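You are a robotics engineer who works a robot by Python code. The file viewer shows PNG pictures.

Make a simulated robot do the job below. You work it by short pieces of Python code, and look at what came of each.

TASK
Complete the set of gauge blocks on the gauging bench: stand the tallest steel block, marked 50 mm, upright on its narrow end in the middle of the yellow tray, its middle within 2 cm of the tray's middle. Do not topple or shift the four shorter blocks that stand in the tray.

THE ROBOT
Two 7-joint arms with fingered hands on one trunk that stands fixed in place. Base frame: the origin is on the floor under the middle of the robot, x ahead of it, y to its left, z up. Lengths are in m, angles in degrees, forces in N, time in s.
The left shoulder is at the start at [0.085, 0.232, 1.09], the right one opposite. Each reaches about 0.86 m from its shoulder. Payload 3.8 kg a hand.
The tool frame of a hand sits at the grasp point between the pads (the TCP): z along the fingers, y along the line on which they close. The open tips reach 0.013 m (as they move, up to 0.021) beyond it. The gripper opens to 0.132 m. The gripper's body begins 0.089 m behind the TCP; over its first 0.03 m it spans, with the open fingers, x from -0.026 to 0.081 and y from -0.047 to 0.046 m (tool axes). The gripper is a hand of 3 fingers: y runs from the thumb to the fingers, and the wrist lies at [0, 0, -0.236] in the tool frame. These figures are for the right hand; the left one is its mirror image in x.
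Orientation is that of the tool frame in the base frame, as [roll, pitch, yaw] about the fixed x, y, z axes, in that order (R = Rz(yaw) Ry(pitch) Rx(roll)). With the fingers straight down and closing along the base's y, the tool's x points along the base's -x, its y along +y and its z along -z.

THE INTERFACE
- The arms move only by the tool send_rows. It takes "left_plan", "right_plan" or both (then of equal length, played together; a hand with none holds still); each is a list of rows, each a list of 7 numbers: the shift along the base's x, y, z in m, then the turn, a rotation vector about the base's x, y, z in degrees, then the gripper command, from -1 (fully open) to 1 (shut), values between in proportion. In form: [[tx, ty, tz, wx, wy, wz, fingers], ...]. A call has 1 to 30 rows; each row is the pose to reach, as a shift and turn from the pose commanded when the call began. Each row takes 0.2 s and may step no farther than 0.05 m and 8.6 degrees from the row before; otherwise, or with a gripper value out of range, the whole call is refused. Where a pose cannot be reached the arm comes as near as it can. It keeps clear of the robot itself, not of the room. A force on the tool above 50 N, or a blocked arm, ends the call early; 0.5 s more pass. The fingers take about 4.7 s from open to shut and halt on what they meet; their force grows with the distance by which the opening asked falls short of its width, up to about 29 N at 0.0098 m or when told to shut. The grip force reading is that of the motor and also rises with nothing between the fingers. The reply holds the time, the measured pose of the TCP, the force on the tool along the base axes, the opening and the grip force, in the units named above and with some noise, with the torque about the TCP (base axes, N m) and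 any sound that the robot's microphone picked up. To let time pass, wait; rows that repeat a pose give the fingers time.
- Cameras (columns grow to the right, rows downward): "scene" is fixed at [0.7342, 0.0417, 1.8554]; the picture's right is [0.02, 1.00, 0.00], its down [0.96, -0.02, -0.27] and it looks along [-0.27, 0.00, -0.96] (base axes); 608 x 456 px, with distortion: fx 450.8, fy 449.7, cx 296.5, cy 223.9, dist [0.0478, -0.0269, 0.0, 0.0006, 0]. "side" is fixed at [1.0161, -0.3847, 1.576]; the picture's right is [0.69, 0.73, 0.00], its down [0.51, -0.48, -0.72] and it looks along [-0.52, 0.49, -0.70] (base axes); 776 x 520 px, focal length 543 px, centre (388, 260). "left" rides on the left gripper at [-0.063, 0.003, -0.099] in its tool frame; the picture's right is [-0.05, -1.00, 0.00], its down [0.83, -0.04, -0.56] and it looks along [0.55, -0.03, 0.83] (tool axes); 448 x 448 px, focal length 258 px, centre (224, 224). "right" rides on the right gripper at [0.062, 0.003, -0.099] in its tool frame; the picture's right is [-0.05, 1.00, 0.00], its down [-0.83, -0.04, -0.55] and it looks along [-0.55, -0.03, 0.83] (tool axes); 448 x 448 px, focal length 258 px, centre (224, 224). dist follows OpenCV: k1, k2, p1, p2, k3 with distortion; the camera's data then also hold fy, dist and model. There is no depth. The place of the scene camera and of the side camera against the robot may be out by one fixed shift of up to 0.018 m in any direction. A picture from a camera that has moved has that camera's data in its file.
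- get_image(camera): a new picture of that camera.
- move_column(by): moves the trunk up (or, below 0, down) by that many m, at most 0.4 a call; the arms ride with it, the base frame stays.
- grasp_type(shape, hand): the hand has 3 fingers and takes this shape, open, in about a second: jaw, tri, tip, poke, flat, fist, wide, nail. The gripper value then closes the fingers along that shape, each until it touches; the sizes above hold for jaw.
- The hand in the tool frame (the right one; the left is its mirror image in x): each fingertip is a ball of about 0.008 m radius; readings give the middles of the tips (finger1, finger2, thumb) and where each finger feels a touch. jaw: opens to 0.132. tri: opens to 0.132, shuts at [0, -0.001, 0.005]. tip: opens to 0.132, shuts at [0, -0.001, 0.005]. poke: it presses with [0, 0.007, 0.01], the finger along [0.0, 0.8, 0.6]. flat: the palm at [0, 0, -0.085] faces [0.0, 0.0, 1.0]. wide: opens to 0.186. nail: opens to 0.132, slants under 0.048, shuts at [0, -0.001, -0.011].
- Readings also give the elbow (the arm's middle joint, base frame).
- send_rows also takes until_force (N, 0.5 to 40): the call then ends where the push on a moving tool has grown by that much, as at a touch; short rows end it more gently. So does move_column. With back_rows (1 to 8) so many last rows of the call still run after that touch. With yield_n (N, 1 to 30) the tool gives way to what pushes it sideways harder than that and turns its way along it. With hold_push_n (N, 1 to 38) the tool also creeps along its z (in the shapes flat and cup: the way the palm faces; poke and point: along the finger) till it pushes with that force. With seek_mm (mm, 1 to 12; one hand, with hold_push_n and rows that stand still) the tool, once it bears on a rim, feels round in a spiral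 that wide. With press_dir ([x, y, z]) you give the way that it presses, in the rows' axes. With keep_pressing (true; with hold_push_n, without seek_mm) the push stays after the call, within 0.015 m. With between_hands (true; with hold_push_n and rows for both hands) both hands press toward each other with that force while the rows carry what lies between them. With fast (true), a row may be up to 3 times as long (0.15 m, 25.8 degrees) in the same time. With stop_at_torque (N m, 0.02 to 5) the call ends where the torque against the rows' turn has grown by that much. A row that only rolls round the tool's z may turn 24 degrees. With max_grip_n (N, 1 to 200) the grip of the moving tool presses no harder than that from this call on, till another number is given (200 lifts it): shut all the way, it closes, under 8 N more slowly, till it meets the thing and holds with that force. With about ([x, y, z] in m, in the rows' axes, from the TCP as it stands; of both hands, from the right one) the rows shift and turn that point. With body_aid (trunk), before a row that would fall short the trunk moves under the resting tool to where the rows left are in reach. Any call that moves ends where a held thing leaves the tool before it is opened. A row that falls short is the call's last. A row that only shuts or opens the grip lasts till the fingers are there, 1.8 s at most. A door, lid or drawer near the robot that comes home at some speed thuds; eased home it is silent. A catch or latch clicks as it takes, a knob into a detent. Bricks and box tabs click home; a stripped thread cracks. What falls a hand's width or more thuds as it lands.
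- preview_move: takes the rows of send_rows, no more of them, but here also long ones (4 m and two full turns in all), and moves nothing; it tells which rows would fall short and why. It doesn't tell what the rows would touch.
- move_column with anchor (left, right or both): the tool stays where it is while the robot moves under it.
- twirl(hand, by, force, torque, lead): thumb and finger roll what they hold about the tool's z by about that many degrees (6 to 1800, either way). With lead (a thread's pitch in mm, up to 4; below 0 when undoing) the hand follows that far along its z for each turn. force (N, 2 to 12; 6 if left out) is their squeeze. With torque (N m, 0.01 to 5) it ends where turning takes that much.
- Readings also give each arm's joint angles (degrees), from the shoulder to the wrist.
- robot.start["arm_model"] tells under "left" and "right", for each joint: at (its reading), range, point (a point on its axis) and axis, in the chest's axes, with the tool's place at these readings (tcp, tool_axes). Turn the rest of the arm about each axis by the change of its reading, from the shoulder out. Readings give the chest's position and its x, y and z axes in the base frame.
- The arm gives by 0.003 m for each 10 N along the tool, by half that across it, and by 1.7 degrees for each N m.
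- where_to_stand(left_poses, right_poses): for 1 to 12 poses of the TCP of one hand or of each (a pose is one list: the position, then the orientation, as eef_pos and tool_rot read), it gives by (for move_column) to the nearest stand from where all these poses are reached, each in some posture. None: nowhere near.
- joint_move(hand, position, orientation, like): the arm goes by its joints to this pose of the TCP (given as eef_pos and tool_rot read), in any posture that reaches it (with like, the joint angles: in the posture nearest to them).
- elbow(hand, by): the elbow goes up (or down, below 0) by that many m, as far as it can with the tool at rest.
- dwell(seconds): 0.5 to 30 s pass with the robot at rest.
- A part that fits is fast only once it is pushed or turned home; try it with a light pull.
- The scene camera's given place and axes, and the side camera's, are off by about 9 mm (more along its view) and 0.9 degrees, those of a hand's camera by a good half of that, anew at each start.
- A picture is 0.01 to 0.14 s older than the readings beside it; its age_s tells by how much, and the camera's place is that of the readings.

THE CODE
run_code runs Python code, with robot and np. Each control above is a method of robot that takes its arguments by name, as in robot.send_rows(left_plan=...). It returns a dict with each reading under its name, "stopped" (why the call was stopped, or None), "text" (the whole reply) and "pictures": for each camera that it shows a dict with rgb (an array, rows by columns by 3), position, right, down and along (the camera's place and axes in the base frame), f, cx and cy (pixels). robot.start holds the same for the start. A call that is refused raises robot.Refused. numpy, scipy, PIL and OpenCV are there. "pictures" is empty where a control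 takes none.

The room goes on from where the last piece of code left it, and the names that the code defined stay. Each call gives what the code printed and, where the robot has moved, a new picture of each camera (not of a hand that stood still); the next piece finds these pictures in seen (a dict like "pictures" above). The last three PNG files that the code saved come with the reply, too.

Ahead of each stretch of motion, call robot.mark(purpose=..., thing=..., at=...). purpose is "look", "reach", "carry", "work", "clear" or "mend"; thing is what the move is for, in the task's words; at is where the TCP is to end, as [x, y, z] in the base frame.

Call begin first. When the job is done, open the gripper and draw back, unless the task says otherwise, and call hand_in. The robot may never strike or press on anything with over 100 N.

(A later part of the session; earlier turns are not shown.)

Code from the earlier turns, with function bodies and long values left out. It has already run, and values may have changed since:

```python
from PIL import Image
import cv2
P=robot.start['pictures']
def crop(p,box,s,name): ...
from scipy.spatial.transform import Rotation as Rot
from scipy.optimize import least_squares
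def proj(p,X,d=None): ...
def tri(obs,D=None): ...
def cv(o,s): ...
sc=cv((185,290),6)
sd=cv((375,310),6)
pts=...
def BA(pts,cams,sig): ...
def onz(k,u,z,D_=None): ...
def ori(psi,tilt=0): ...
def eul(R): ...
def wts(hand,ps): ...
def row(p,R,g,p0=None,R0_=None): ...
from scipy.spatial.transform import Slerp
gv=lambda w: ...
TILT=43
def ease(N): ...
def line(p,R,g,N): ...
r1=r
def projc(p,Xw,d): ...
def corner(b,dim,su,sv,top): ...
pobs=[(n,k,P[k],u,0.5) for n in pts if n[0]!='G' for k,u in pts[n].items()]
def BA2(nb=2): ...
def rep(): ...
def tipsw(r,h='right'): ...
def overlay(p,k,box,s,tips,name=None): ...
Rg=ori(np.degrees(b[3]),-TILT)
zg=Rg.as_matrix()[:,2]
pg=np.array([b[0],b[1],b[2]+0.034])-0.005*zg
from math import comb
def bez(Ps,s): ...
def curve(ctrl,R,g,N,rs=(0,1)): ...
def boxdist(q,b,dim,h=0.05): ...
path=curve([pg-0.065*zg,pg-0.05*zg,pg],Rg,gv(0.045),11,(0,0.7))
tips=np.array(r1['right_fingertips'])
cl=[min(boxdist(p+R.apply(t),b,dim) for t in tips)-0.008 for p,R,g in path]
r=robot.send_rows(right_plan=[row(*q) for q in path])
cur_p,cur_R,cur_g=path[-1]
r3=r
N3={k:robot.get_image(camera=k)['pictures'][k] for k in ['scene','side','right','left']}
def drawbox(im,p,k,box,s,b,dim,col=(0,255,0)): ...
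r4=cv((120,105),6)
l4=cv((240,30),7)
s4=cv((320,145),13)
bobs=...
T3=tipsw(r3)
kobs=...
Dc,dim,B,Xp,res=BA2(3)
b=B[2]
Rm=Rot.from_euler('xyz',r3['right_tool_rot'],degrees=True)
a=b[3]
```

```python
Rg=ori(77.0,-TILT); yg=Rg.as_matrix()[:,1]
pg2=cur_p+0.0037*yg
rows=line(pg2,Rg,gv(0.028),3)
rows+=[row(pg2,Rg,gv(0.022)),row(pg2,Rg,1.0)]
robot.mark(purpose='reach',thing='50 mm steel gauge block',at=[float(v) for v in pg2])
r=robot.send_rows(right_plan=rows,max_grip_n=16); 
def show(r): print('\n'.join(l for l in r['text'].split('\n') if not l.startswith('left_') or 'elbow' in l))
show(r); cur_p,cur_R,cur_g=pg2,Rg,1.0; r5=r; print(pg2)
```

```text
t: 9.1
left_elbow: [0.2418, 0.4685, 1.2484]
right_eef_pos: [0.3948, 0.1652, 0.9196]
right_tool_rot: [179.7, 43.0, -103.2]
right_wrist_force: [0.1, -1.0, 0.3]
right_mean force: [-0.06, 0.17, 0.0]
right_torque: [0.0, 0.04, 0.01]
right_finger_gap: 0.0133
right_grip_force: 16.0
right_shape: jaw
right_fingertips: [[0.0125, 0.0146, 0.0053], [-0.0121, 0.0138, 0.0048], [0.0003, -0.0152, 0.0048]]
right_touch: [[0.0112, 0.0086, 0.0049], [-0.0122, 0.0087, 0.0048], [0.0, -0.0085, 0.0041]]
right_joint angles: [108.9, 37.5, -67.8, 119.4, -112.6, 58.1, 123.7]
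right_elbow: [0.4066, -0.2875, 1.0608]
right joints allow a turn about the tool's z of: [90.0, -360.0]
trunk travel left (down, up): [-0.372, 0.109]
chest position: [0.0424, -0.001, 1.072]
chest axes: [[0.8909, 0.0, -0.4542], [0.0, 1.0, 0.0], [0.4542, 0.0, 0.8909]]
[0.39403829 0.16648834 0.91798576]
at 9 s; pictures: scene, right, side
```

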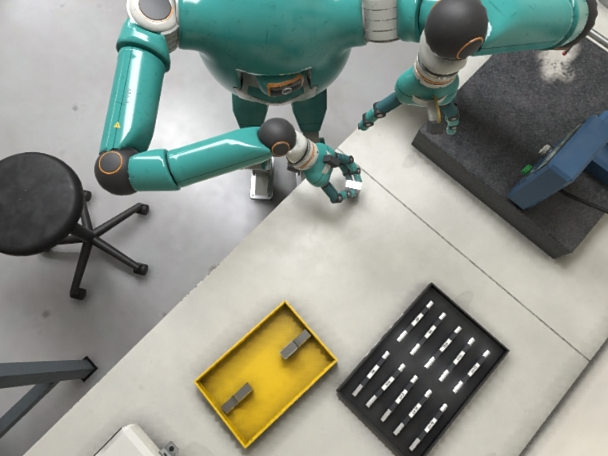

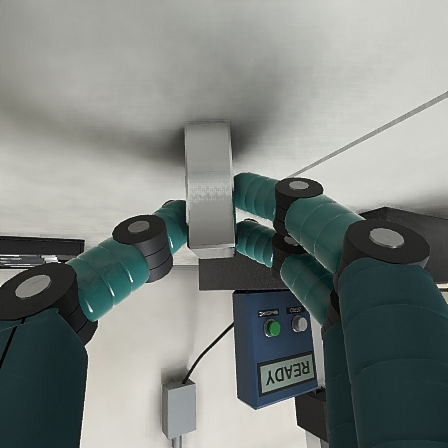

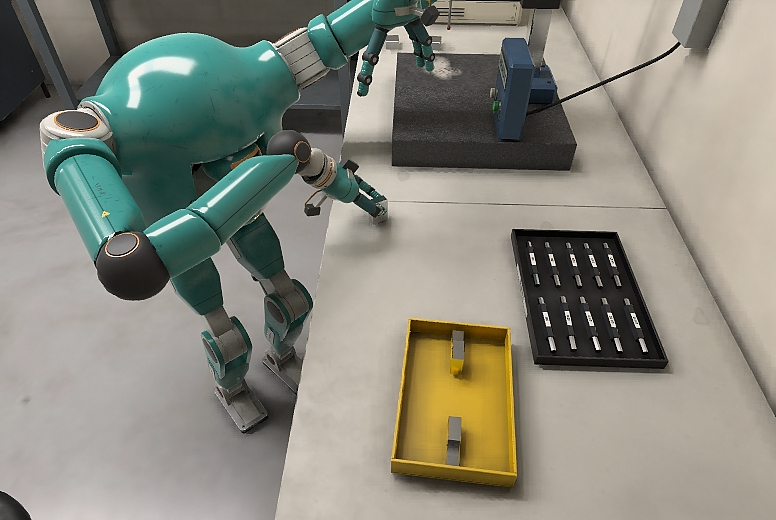

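```python
N5={k:robot.get_image(camera=k)['pictures'][k] for k in ['scene','side','right','left']}
def totool(p,r,u,x):
    R=Rot.from_euler('xyz',r['right_tool_rot'],degrees=True)
    q=least_squares(lambda q:projc(p,np.array(r['right_eef_pos'])+R.apply([x,q[0],q[1]]),Dc['right'])-np.array(u),[0,0]).x; return q
for nm,p,r_,us in [('shut',N5['right'],r5,[(299,186),(387,238),(138,226),(32,287)]),('46mm',N3['right'],r3,[(345,186),(434,242),(99,230),(-8,296)])]:
    print(nm,[totool(p,r_,u,x).round(4) for u,x in zip(us,[0.021,0.022,0.011,0.012])])
K=[totool(N5['right'],r5,u,x) for u,x in zip([(299,186),(387,238),(138,226),(32,287)],[0.021,0.022,0.011,0.012])]
def handpts(op):
    out=[]
    for x,sg,dip,pip,rad in [(0.012,1,K[0],K[1],0.0105),(-0.012,1,K[0],K[1],0.0105),(0,-1,K[2],K[3],0.0125)]:
        a=np.array([x,sg*(0.015+op),0.005]); b_=np.array([x,dip[0]+sg*op,dip[1]]); c=np.array([x,pip[0]+sg*op,pip[1]])
        for s in np.linspace(0,1,8): out+=[(a+(b_-a)*s,0.008+(rad-0.008)*s),(b_+(c-b_)*s,rad+0.002*s)]
    return out
def blk(pre):
    Q=np.array([Xp[pre+str(i)] for i in (1,2,3,4)]); c=Q.mean(0); return [c[0],c[1],0.885,np.radians(-50)],c[2]-0.885
T=np.array([Xp['T%d'%i] for i in (1,2,3,4)]); tc=T.mean(0)
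(bA,hA),(bB,hB)=blk('A'),blk('B'); print(tc,(np.array(bA)+bB)/2,hA,hB)
offt=Rg.inv().apply(np.array([b[0],b[1],b[2]])-np.array(r5['right_eef_pos']))  # block's foot in the tool frame
for h in [10,20,30,35,40,45,50]:
    Rp=ori(h,-TILT); pp=np.array([tc[0],tc[1],0.885])-Rp.apply(offt)
    print(h,pp.round(4),[[round(min(boxdist(pp+Rp.apply(q),bb,[0.035,0.018],hh)-rad for q,rad in handpts(op)),4) for bb,hh in[(bA,hA),(bB,hB)]] for op in(0,0.008)])
```

```text
shut [array([ 0.03  , -0.0111]), array([ 0.0426, -0.0424]), array([-0.0255, -0.016 ]), array([-0.0448, -0.044 ])]
46mm [array([ 0.044 , -0.0152]), array([ 0.051 , -0.0467]), array([-0.0385, -0.0197]), array([-0.0532, -0.0485])]
[ 0.77833836 -0.02782876  0.91822153] [ 0.77886507 -0.02785394  0.885      -0.87266463] 0.04075670154328592 0.02657340291879262
10 [ 0.7753 -0.0282  0.9239] [[np.float64(-0.0074), np.float64(0.0229)], [np.float64(-0.0105), np.float64(0.0166)]]
20 [ 0.7754 -0.0287  0.9239] [[np.float64(-0.006), np.float64(0.021)], [np.float64(-0.0105), np.float64(0.0146)]]
30 [ 0.7756 -0.0292  0.9239] [[np.float64(-0.0002), np.float64(0.019)], [np.float64(-0.0063), np.float64(0.0129)]]
35 [ 0.7757 -0.0294  0.9239] [[np.float64(0.0027), np.float64(0.018)], [np.float64(-0.0026), np.float64(0.0123)]]
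40 [ 0.7759 -0.0297  0.9239] [[np.float64(0.0056), np.float64(0.0172)], [np.float64(0.001), np.float64(0.0118)]]
45 [ 0.776  -0.0299  0.9239] [[np.float64(0.0084), np.float64(0.0165)], [np.float64(0.004), np.float64(0.0114)]]
50 [ 0.7762 -0.0301  0.9239] [[np.float64(0.0087), np.float64(0.016)], [np.float64(0.0041), np.float64(0.0112)]]
at 9 s; pictures: none, as the robot has not moved
```

```python
rowd=np.array([np.cos(np.radians(-50)),np.sin(np.radians(-50)),0]); up=np.array([0,0,1.])
for h in [45,50,55,60,65]:
    Rp=ori(h,-TILT)
    for off in [0,0.004]:
        pp=np.array([tc[0],tc[1],0.885])-Rp.apply(offt)+off*rowd
        print(h,off,[[float(round(min(boxdist(pp+Rp.apply(q),bb,[0.035,0.018],hh)-rad for q,rad in handpts(op)),4)) for bb,hh in[(bA,hA),(bB,hB)]] for op in(0,0.007)])
    print(robot.preview_move(right_plan=[row(cur_p+0.08*up,Rg,1),row(pp+0.08*up,Rp,1),row(pp,Rp,1),row(pp+[0.008,0,-0.005],Rp,1),row(pp+[0.016,0,-0.005],Rp,1),row(pp+[0.024,0,-0.005],Rp,1)])['text'])
```

```text
45 0 [[0.0084, 0.0165], [0.0045, 0.0121]]
45 0.004 [[0.0112, 0.0139], [0.0066, 0.0095]]
every row is in reach
right fingertips at the last pose, as now bent (base frame): [[0.79, -0.027, 0.907], [0.802, -0.015, 0.923], [0.817, -0.043, 0.916]]
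50 0 [[0.0087, 0.016], [0.0047, 0.0118]]
50 0.004 [[0.0115, 0.0136], [0.0069, 0.0094]]
every row is in reach
right fingertips at the last pose, as now bent (base frame): [[0.789, -0.029, 0.907], [0.801, -0.015, 0.923], [0.818, -0.042, 0.916]]
55 0 [[0.0092, 0.0156], [0.0051, 0.0117]]
55 0.004 [[0.0121, 0.0133], [0.0076, 0.0094]]
right hand would fall short: row 6 (row 6: the arm is stretched; short by 0.004 m and 0.0 degrees; the last pose is in reach with the trunk moved by -0.05 m; with body_aid the robot looks for a place from which the rows are in reach)
right fingertips at the last pose, as now bent (base frame): [[0.789, -0.03, 0.907], [0.799, -0.016, 0.923], [0.819, -0.041, 0.916]]
60 0 [[0.0102, 0.0154], [0.0057, 0.0117]]
60 0.004 [[0.0131, 0.0132], [0.0086, 0.0095]]
right hand would fall short: row 5, 6 (row 5: the arm is stretched; short by 0.007 m and 0.0 degrees; no clear posture reaches the last pose from here; it does with the tool turned by [-11.0, -19.0, -20.0] degrees about the base axes; with body_aid the robot looks for a place from which the rows are in reach)
right fingertips at the last pose, as now bent (base frame): [[0.789, -0.032, 0.907], [0.798, -0.017, 0.923], [0.819, -0.04, 0.916]]
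65 0 [[0.0113, 0.0153], [0.0067, 0.0118]]
65 0.004 [[0.0145, 0.0131], [0.0099, 0.0097]]
right hand would fall short: row 2, 3, 4, 5, 6 (row 2: the arm is stretched; short by 0.013 m and 0.0 degrees; no clear posture reaches the last pose from here; it does with the tool turned by [-9.0, -20.0, -20.0] degrees about the base axes; with body_aid the robot looks for a place from which the rows are in reach)
right fingertips at the last pose, as now bent (base frame): [[0.789, -0.033, 0.907], [0.797, -0.017, 0.923], [0.82, -0.039, 0.916]]
at 9 s; pictures: scene, side
```

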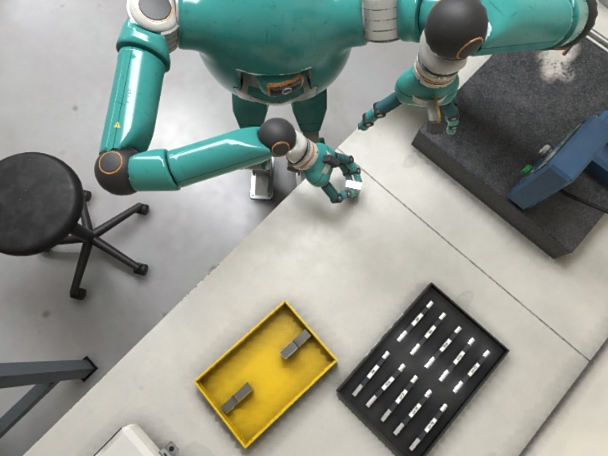

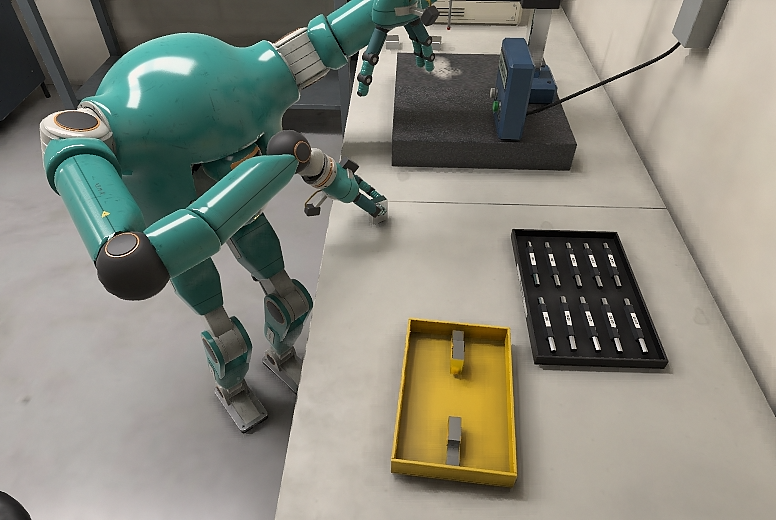

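```python
Rp=ori(45,-TILT); pp=np.array([tc[0],tc[1],0.885])-Rp.apply(offt)+0.004*rowd
hov=pp+0.055*up
path=curve([cur_p+0.05*up,cur_p+[0.10,-0.05,0.09],hov+[-0.08,0.0,0.04],hov+0.035*up,hov],Rp,1.0,22,(0.1,0.9))
TL=tipsw(r5,'left')
for p,R,g in path[::2]:
    top=p+R.apply([-0.085,0,-0.11]); print(p.round(3),round((p+R.apply(offt))[2],3),round(np.linalg.norm(TL-top,axis=1).min(),3))
rows=[row(*q) for q in path]
print(np.linalg.norm(np.diff(np.array(rows)[:,:3],axis=0),axis=1).max())
pv=robot.preview_move(right_plan=rows)['text']; print(pv)
dmin=min(np.linalg.norm(TL-(p+R.apply([-0.085,0,-0.11])),axis=1).min() for p,R,g in path)
if pv.startswith('every') and dmin>0.05:
    robot.mark(purpose='carry',thing='50 mm steel gauge block',at=[float(v) for v in pp])
    r=robot.send_rows(right_plan=rows); show(r); cur_p,cur_R,cur_g=path[-1]; r6=r; print(cur_p)
```

```text
[0.394 0.166 0.919] 0.881 0.095
[0.397 0.165 0.93 ] 0.892 0.085
[0.411 0.157 0.949] 0.91 0.075
[0.448 0.135 0.97 ] 0.931 0.093
[0.512 0.098 0.989] 0.95 0.157
[0.593 0.051 1.002] 0.963 0.247
[0.671 0.009 1.008] 0.969 0.335
[ 0.731 -0.018  1.005] 0.966 0.4
[ 0.764 -0.03   0.997] 0.958 0.434
[ 0.776 -0.033  0.987] 0.948 0.446
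[ 0.779 -0.033  0.98 ] 0.941 0.449
0.04791268731041986
every row is in reach
right fingertips at the last pose, as now bent (base frame): [[0.766, -0.027, 0.967], [0.778, -0.015, 0.983], [0.793, -0.043, 0.976]]
t: 13.9
left_elbow: [0.2459, 0.4665, 1.2478]
right_eef_pos: [0.7801, -0.0329, 0.9784]
right_tool_rot: [179.7, 43.2, -135.4]
right_wrist_force: [0.1, 0.2, -2.3]
right_torque: [0.02, 0.02, 0.01]
right_finger_gap: 0.0133
right_grip_force: 15.9
right_shape: jaw
right_fingertips: [[0.0125, 0.0146, 0.0053], [-0.0121, 0.0138, 0.0048], [0.0003, -0.0152, 0.0048]]
right_touch: [[0.0104, 0.0084, 0.005], [-0.0112, 0.0088, 0.0049], [-0.0003, -0.0097, 0.0045]]
right_joint angles: [112.9, 39.2, -59.0, 49.5, -90.4, 59.7, 78.0]
right_elbow: [0.4062, -0.2896, 1.0945]
right joints allow a turn about the tool's z of: [90.0, -250.0]
trunk travel left (down, up): [-0.372, 0.109]
chest position: [0.0418, 0.0, 1.0726]
chest axes: [[0.8915, 0.0, -0.4531], [0.0, 1.0, 0.0], [0.4531, 0.0, 0.8915]]
[ 0.77860243 -0.03292534  0.97887523]
at 14 s; pictures: scene, right, side
```

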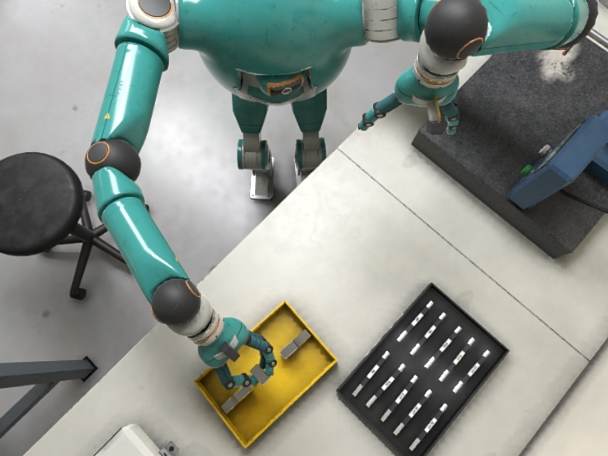

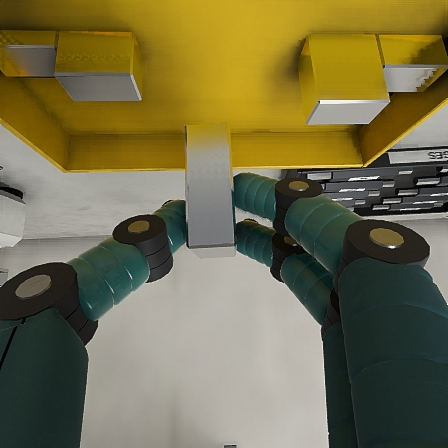

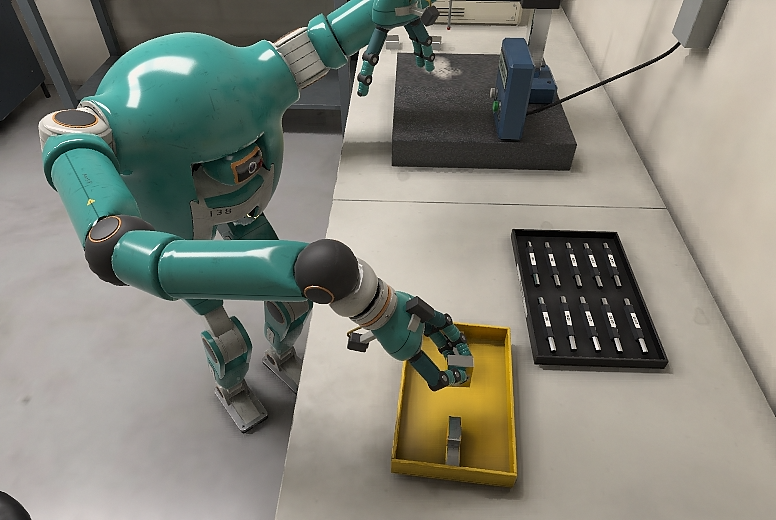

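```python
N6={k:robot.get_image(camera=k)['pictures'][k] for k in ['scene','side','right']}
box=(0,10,448,200); s=3
im=overlay(N6['right'],'right',box,s,[])
for n in Xp:
    u=projc(N6['right'],Xp[n],Dc['right']); c=((u[0]-box[0])*s,(u[1]-box[1])*s); print(n,np.round(c)); cv2.circle(im,(int(c[0]),int(c[1])),3,(255,0,0),-1)
Image.fromarray(im).save('a.png')
bx=(170,110,255,270)
Image.fromarray(np.hstack([overlay(q['right'],'right',bx,6,[]) for q in (N5,N6)])).save('b.png')
crop(N6['side'],(335,285,535,495),5,'c.png')
```

```text
A1 [946. 281.]
A2 [911. 348.]
A3 [1155.  276.]
A4 [1101.  341.]
B1 [386. 199.]
B2 [417. 278.]
B3 [158. 200.]
B4 [210. 278.]
T1 [2346. -504.]
T2 [1096.  470.]
T3 [188. 493.]
T4 [-1407.  -675.]
at 14 s; pictures: a.png, b.png, c.png
```

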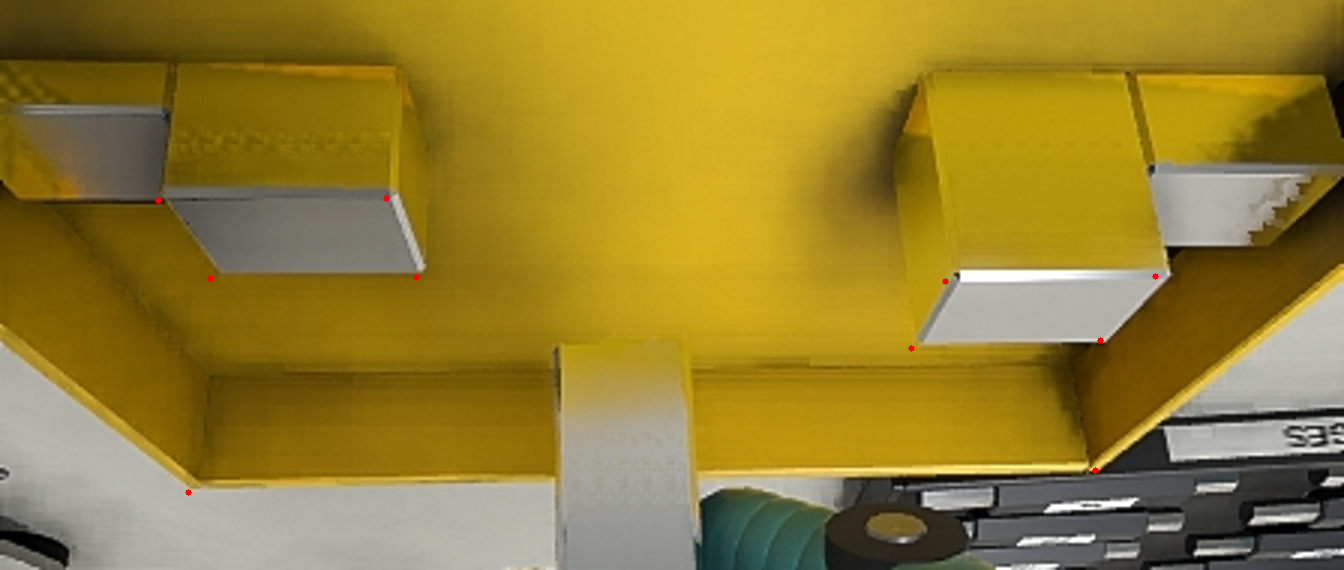

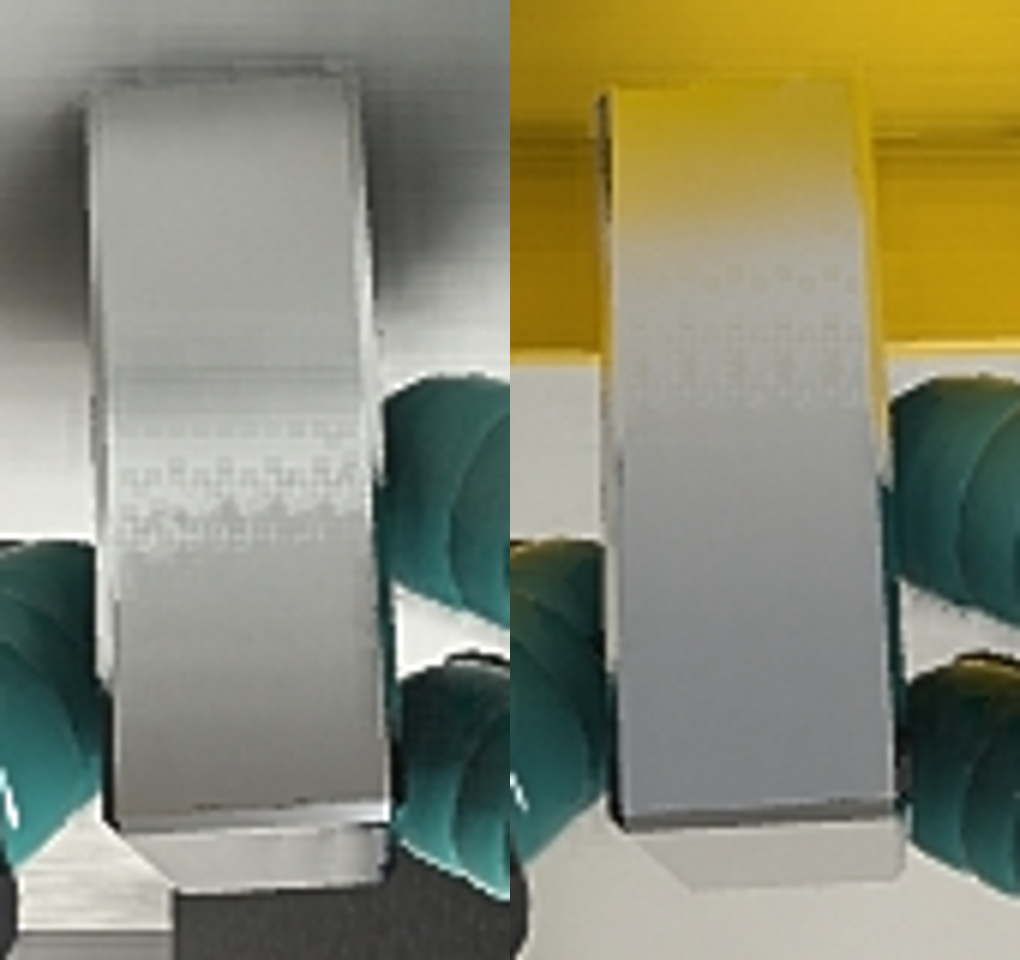

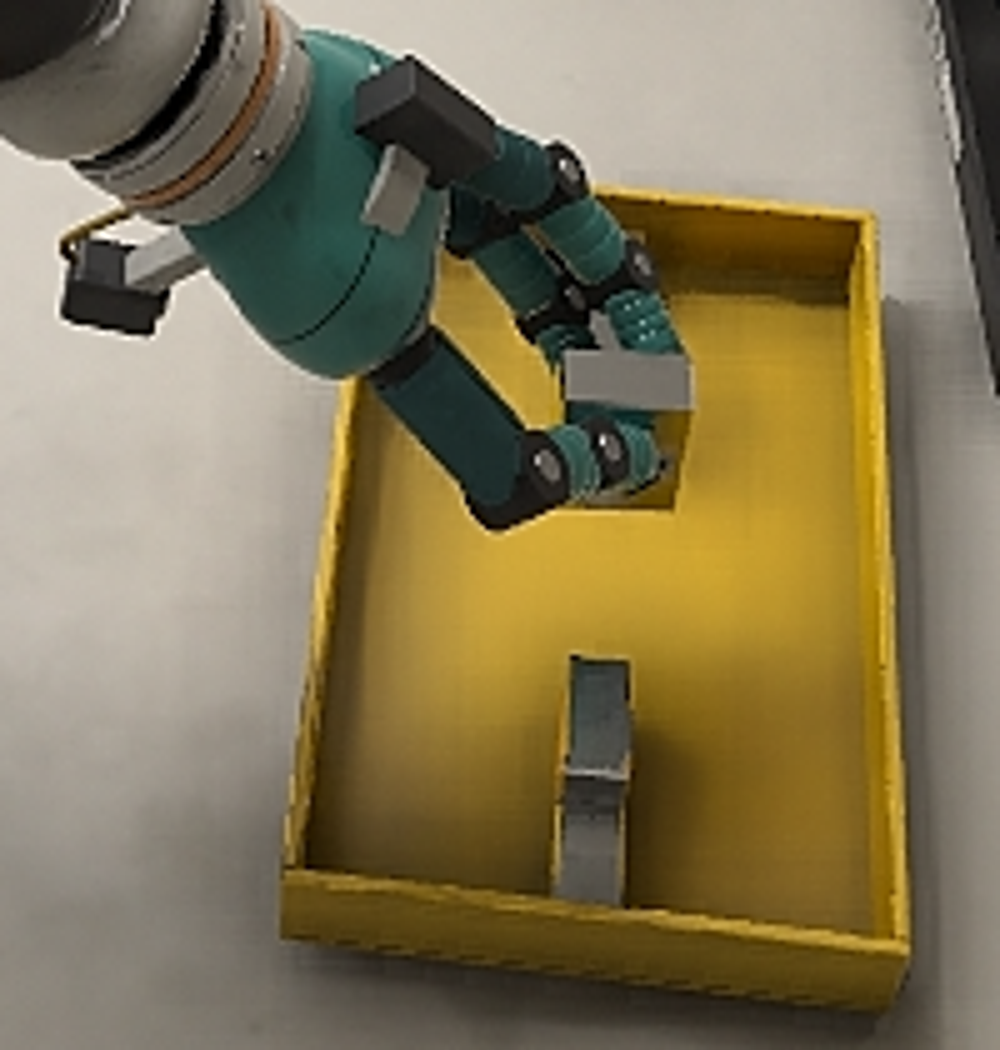

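```python
r6c=cv((0,10),3)
for n,u in {'A1':(954,275),'A2':(918,343),'A3':(1171,272),'A4':(1101,341),'B1':(394,192),'B2':(427,272),'B3':(160,191),'B4':(217,272),'T2':(1091,472),'T3':(194,490)}.items():
    pobs.append((n,'right',N6['right'],r6c(*u),1.0))
Dc,dim,B,Xp,res=BA2(3); rep()
T=np.array([Xp['T%d'%i] for i in (1,2,3,4)]); tc=T.mean(0)
(bA,hA),(bB,hB)=blk('A'),blk('B'); mid=(np.array(bA)+bB)[:2]/2; print(mid,hA,hB)
for n,u in [('A1',(922,72)),('A3',(1128,72)),('B1',(401,65))]:
    print(least_squares(lambda z:projc(N6['right'],[Xp[n][0],Xp[n][1],z[0]],Dc['right'])-np.array(r6c(*u)),[0.88]).x)
pp=np.array([mid[0],mid[1],0.8845])-Rp.apply(offt)+0.004*rowd
print(pp,[[float(round(min(boxdist(pp+Rp.apply(q),bb,[0.035,0.018],hh)-rad for q,rad in handpts(op)),4)) for bb,hh in[(bA,hA),(bB,hB)]] for op in(0,0.007)])
err=np.array(r6['right_eef_pos'])-cur_p; err[2]=0
tgt=pp-err; print(tgt-cur_p)
assert np.linalg.norm((tgt-cur_p)[:2])<0.006
rows=[]
for i,dz in enumerate([.051,.046,.041,.036,.031,.026,.021,.016,.012,.008,.005,.003,.0015,0,-.001,-.002,-.003,-.004,-.005]):
    s=min(1,(i+1)/4); q=cur_p+(tgt-cur_p)*s; q[2]=tgt[2]+dz; rows.append(row(q,Rp,1))
robot.mark(purpose='carry',thing='50 mm steel gauge block',at=[float(v) for v in pp])
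r=robot.send_rows(right_plan=rows,until_force=3.0); show(r); r7=r
```

```text
scene [-0.0001  0.0034 -0.0029] [-0.02 -0.32  0.68]
side [ 0.0024 -0.0036 -0.0127] [-0.37 -0.33 -0.22]
right [ 0.0037 -0.0007  0.0074] [0.33 0.05 0.07]
left [-0.0027  0.0037  0.0014] [-0.3   0.53  0.25]
[0.03486952 0.01793759] [(array([0.4585, 0.1741, 0.8807]), np.float64(81.1)), (array([0.3986, 0.1681, 0.8807]), np.float64(76.2)), (array([0.3957, 0.1682, 0.8807]), np.float64(77.4))] 45.43611044649996 2.454463933699405
tray [ 0.7777366  -0.02731857  0.9177669 ]
[ 0.77793722 -0.02720752] 0.040252609185577604 0.025722346834014198
[0.88513235]
[0.88601343]
[0.88630267]
[ 0.77820129 -0.0323041   0.92337523] [[0.0114, 0.014], [0.0068, 0.0095]]
[-0.00189871  0.0005959  -0.0555    ]
t: 18.2
left_elbow: [0.2459, 0.4665, 1.2478]
right_eef_pos: [0.7782, -0.0333, 0.9222]
right_tool_rot: [179.7, 43.0, -135.4]
right_wrist_force: [0.4, 0.0, -2.3]
right_torque: [-0.02, -0.01, 0.01]
right_finger_gap: 0.0133
right_grip_force: 16.1
right_shape: jaw
right_fingertips: [[0.0125, 0.0146, 0.0053], [-0.0121, 0.0138, 0.0048], [0.0003, -0.0152, 0.0048]]
right_touch: [[0.0109, 0.0079, 0.0055], [-0.0122, 0.0076, 0.0049], [0.0004, -0.0108, 0.0035]]
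right_joint angles: [107.5, 39.2, -60.1, 52.8, -92.3, 54.6, 78.9]
right_elbow: [0.4048, -0.2976, 1.0678]
right joints allow a turn about the tool's z of: [90.0, -250.0]
trunk travel left (down, up): [-0.373, 0.108]
chest position: [0.0416, 0.0, 1.0726]
chest axes: [[0.8915, 0.0, -0.453], [0.0, 1.0, 0.0], [0.453, 0.0, 0.8915]]
stopped in row 19 (right hand): the force on the tool changed by as much as was asked; the commanded pose now lies on the row's line, as far along as the tool got
at 18 s; pictures: scene, right, side
```

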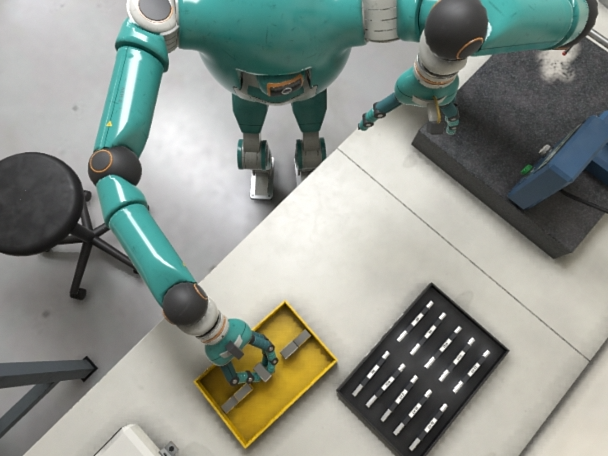

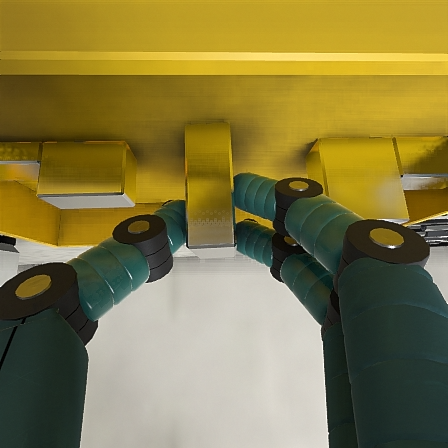

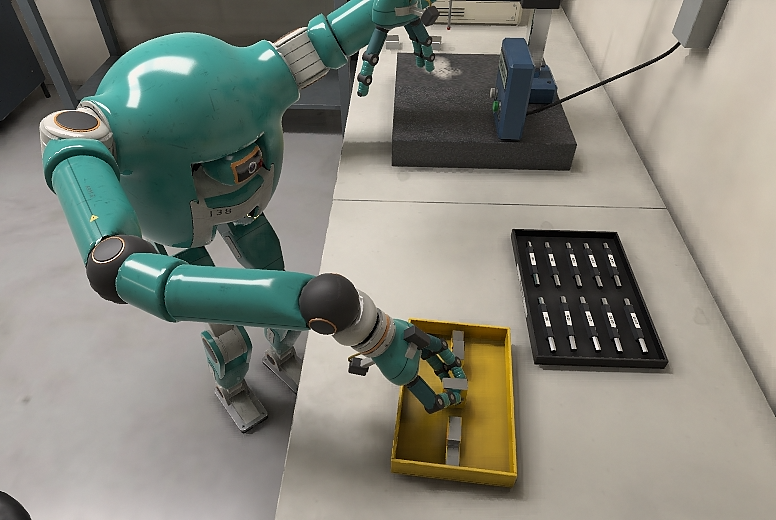

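```python
robot.mark(purpose='clear',thing='50 mm steel gauge block',at=[0.7782,-0.0333,0.9214])
d=[0,0,-0.0008,0,0,0]
r=robot.send_rows(right_plan=[d+[1.0],d+[gv(0.018)],d+[gv(0.028)]]); show(r); r8=r
N8={k:robot.get_image(camera=k)['pictures'][k] for k in ['scene','side','right']}
crop(N8['right'],(90,100,370,280),4,'a.png'); crop(N8['scene'],(215,320,320,420),9,'b.png')
```

```text
t: 19.7
left_elbow: [0.2459, 0.4665, 1.2478]
right_eef_pos: [0.7773, -0.0328, 0.9195]
right_tool_rot: [179.7, 43.1, -135.4]
right_wrist_force: [-0.4, 0.3, 1.0]
right_mean force: [-0.14, 0.14, 0.32]
right_torque: [-0.01, -0.04, 0.0]
right_finger_gap: 0.0269
right_grip_force: 0.1
right_shape: jaw
right_fingertips: [[0.0117, 0.0221, 0.0047], [-0.0119, 0.0222, 0.0047], [0.0004, -0.023, 0.0037]]
right_joint angles: [107.4, 39.2, -60.1, 52.8, -92.3, 54.4, 78.9]
right_elbow: [0.4078, -0.2955, 1.0621]
right joints allow a turn about the tool's z of: [90.0, -250.0]
trunk travel left (down, up): [-0.373, 0.108]
chest position: [0.0416, 0.0, 1.0727]
chest axes: [[0.8916, 0.0, -0.4529], [0.0, 1.0, 0.0], [0.4529, 0.0, 0.8916]]
at 20 s; pictures: scene, right, side, a.png, b.png
```

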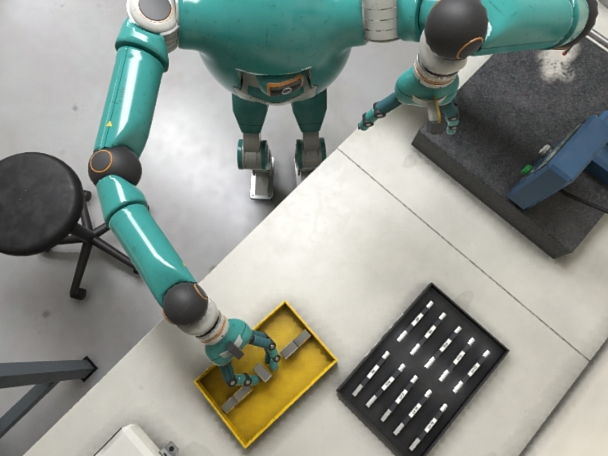

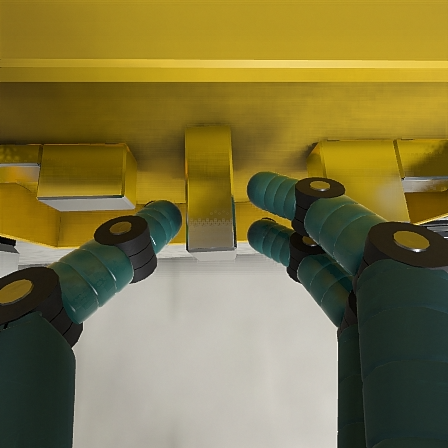

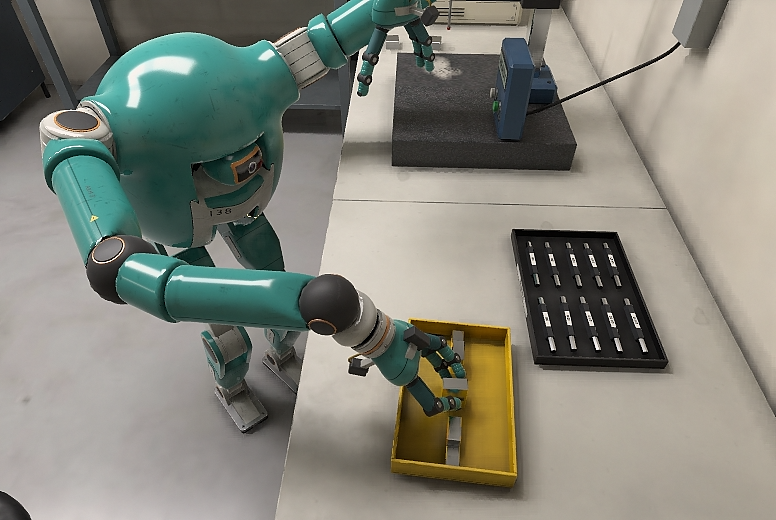

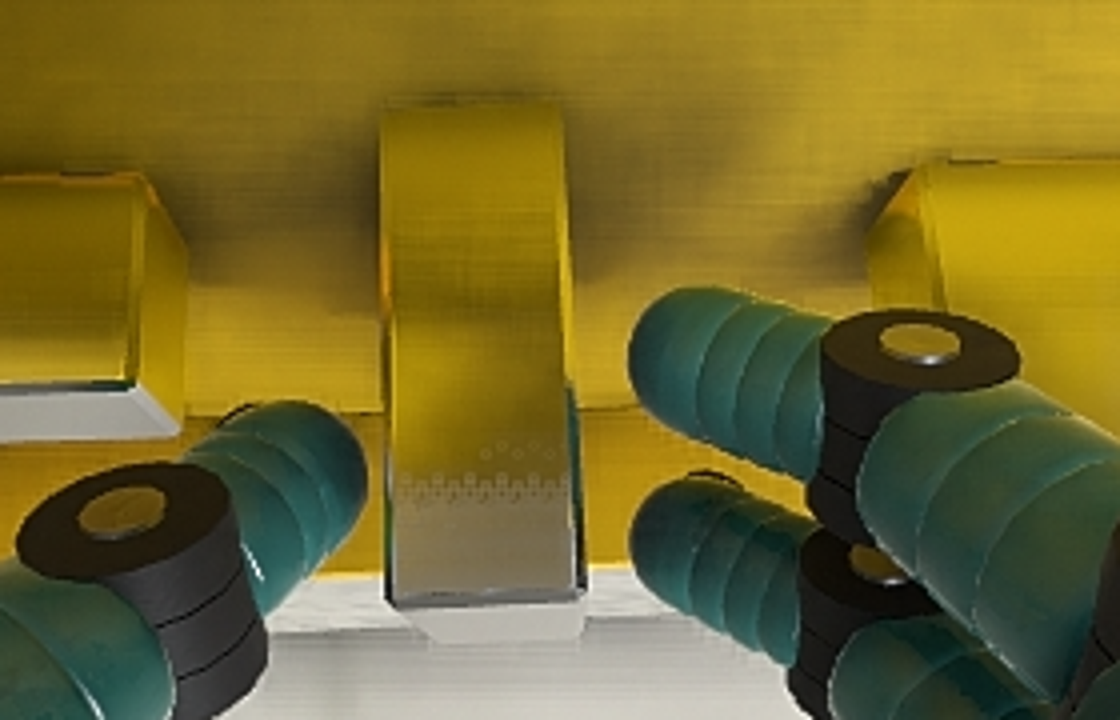

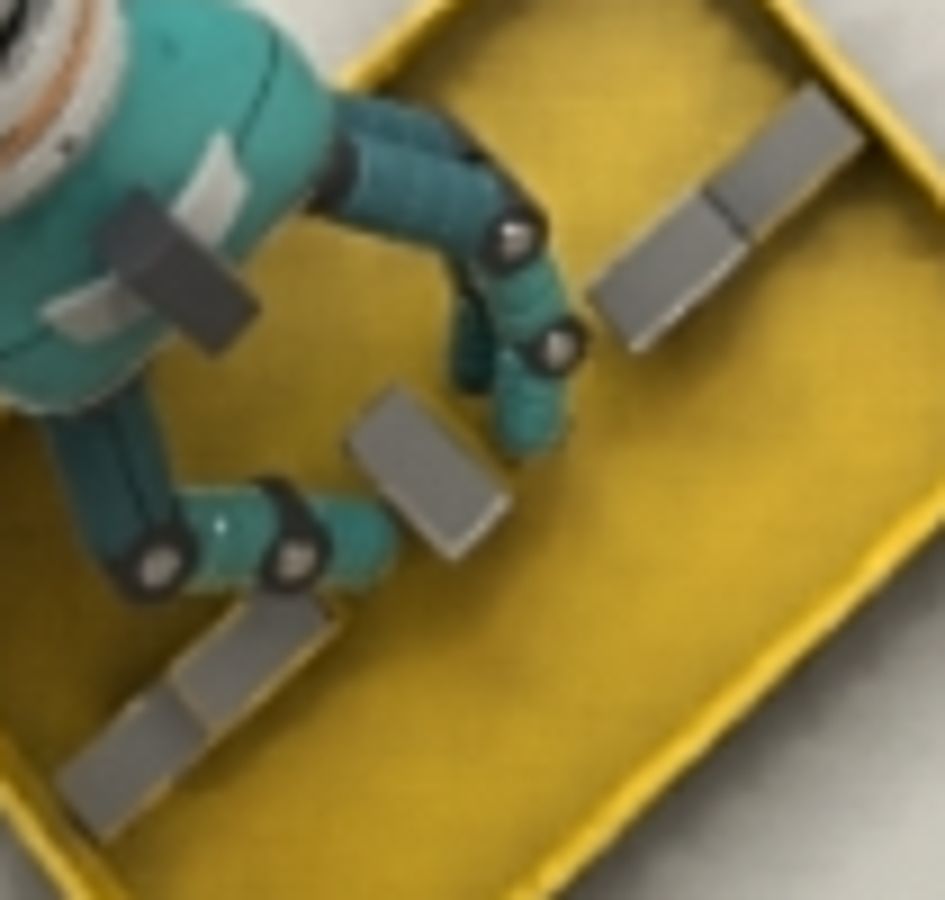

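```python
zp=Rp.as_matrix()[:,2]; dr=-zp+0.25*up; dr/=np.linalg.norm(dr)
ds=[.003,.009,.018,.030,.045,.063,.084,.106,.128,.148,.164,.175,.18]
rows=[]; w=0.028
for d_ in ds:
    if d_>0.06: w+=0.0075
    rows.append([float(v) for v in dr*d_]+[0,0,0,gv(w)])
robot.mark(purpose='clear',thing='50 mm steel gauge block',at=[float(v) for v in np.array(r8['right_eef_pos'])+dr*ds[-1]])
r=robot.send_rows(right_plan=rows); show(r)
N9={k:robot.get_image(camera=k)['pictures'][k] for k in ['scene','side','right']}
crop(N9['scene'],(185,290,350,455),6,'a.png')
crop(N9['side'],(375,310,535,495),6,'b.png')
Image.fromarray(np.clip(np.abs(N9['side']['rgb'].astype(int)-P['side']['rgb'])*3,0,255).astype('uint8')).resize((1164,780)).save('c.png')
```

```text
t: 22.8
left_elbow: [0.2459, 0.4665, 1.2478]
right_eef_pos: [0.7046, -0.1051, 1.0692]
right_tool_rot: [179.7, 43.1, -135.4]
right_wrist_force: [-0.2, -0.7, -0.1]
right_torque: [-0.01, -0.02, -0.01]
right_finger_gap: 0.0859
right_grip_force: 0.0
right_shape: jaw
right_fingertips: [[0.0124, 0.0526, 0.0062], [-0.0122, 0.0507, 0.0065], [0.0005, -0.051, 0.0052]]
right_joint angles: [113.7, 59.1, -54.8, 75.4, -87.1, 68.7, 88.7]
right_elbow: [0.3708, -0.385, 1.1301]
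right joints allow a turn about the tool's z of: [80.0, -260.0]
trunk travel left (down, up): [-0.373, 0.108]
chest position: [0.0416, 0.0, 1.0726]
chest axes: [[0.8916, 0.0, -0.4529], [0.0, 1.0, 0.0], [0.4529, 0.0, 0.8916]]
at 23 s; pictures: scene, right, side, a.png, b.png, c.png
```

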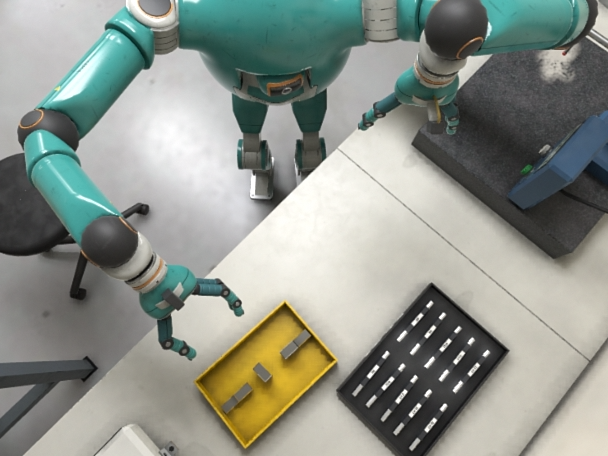

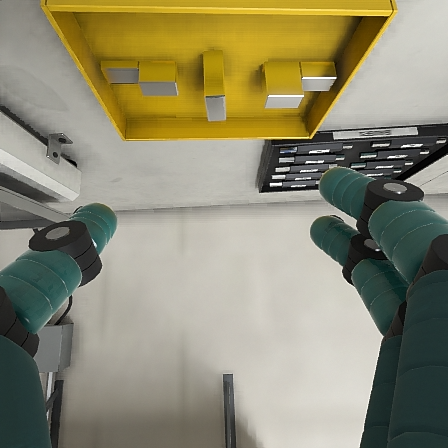

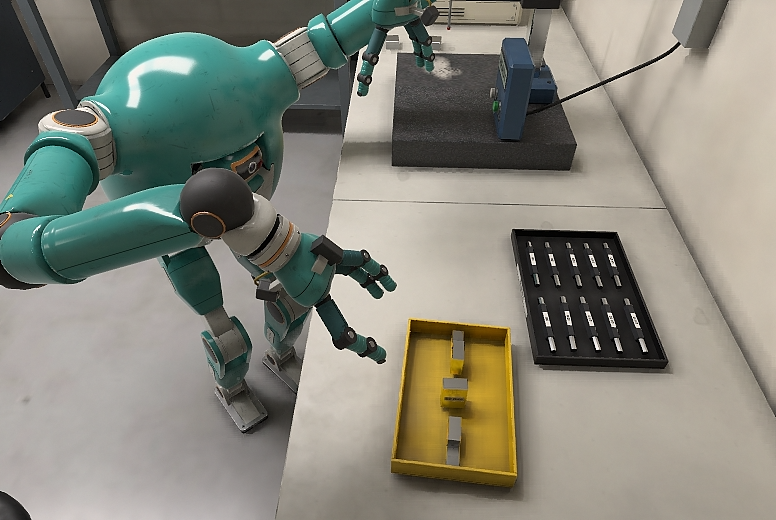

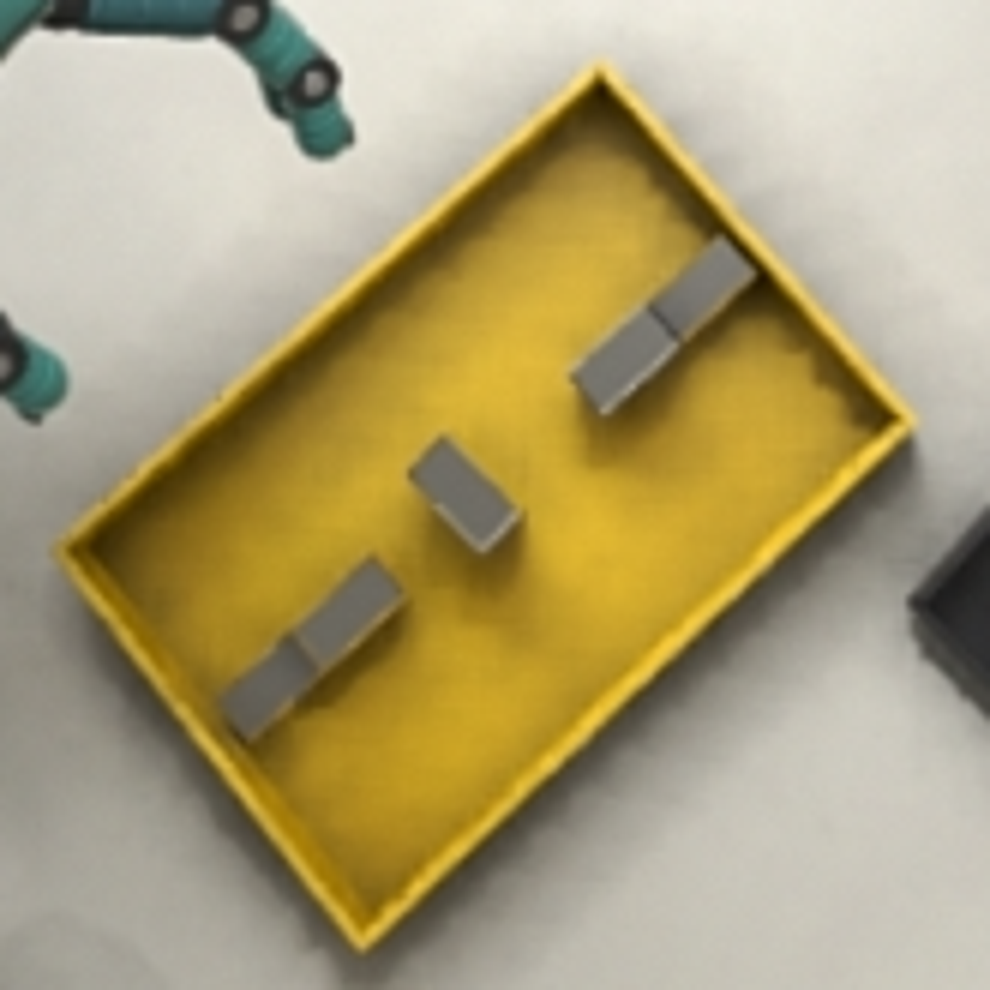

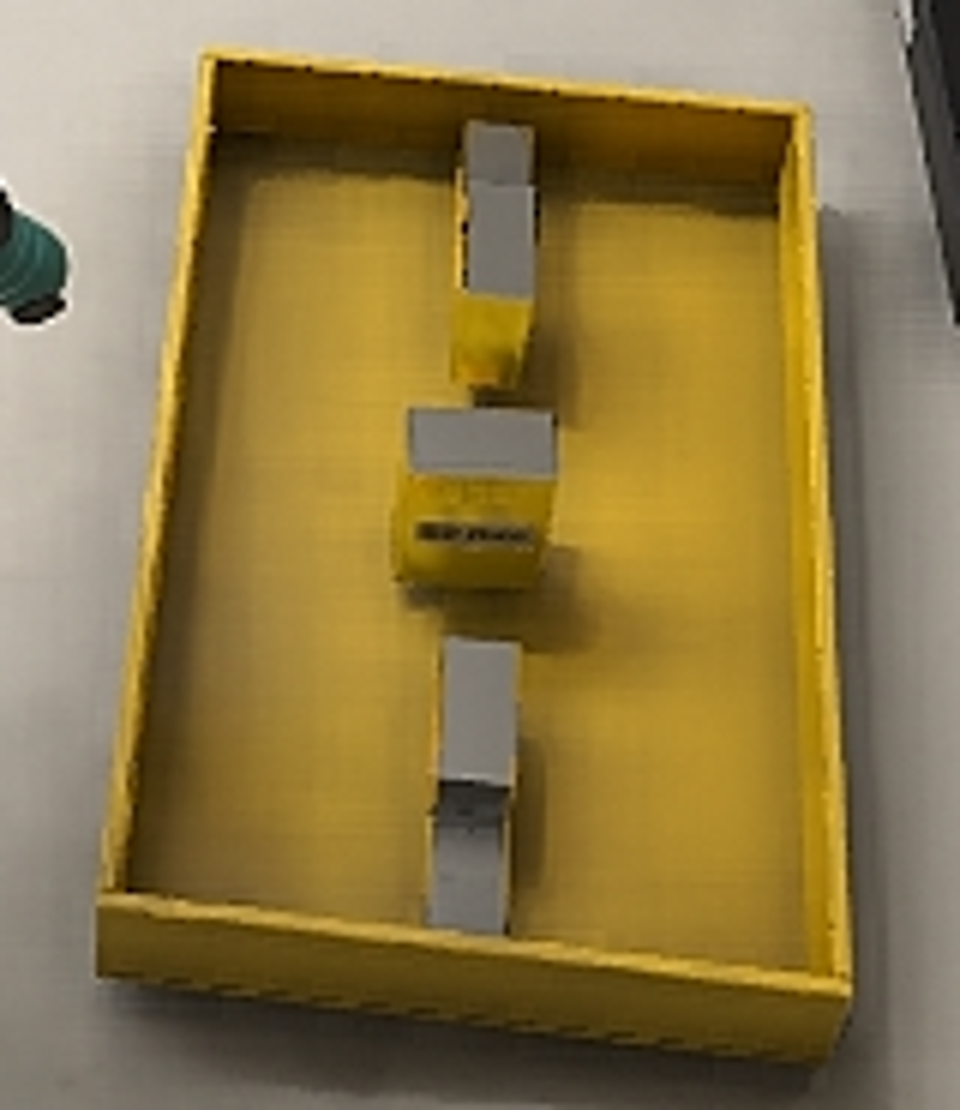

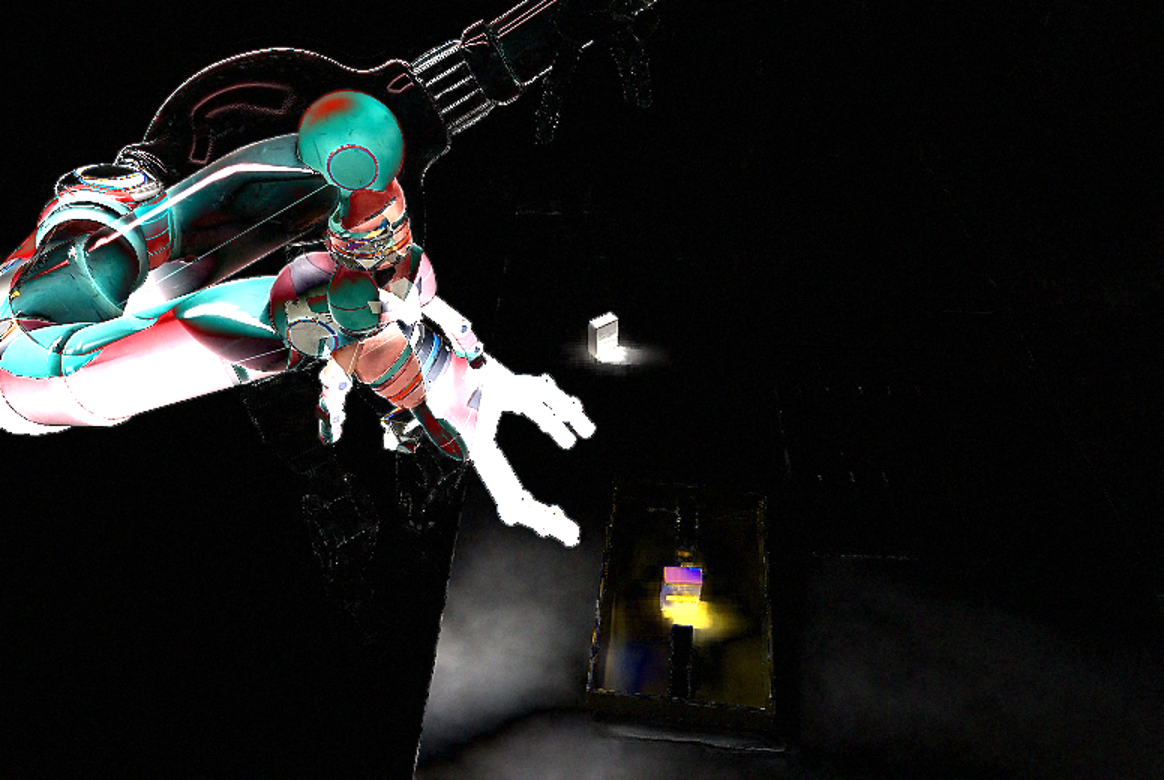

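```python
def tri2(o): return least_squares(lambda q:np.concatenate([projc(P[k],q,Dc[k])-np.array(o[k]) for k in('scene','side')]),[0.77,0,0.9]).x
top=tri2({'scene':sc(465,494),'side':sd(482,443)}); tm=np.mean([tri2(pts['T%d'%i]) for i in(1,2,3,4)],0)
print(top,tm,np.linalg.norm((top-tm)[:2]))
```

```text
[ 0.77921359 -0.03361902  0.93493116] [ 0.77758826 -0.02722599  0.91787148] 0.0065964035681351976
at 23 s; pictures: none, as the robot has not moved
```

Request:
hand_in()

```text
Handed in.
```

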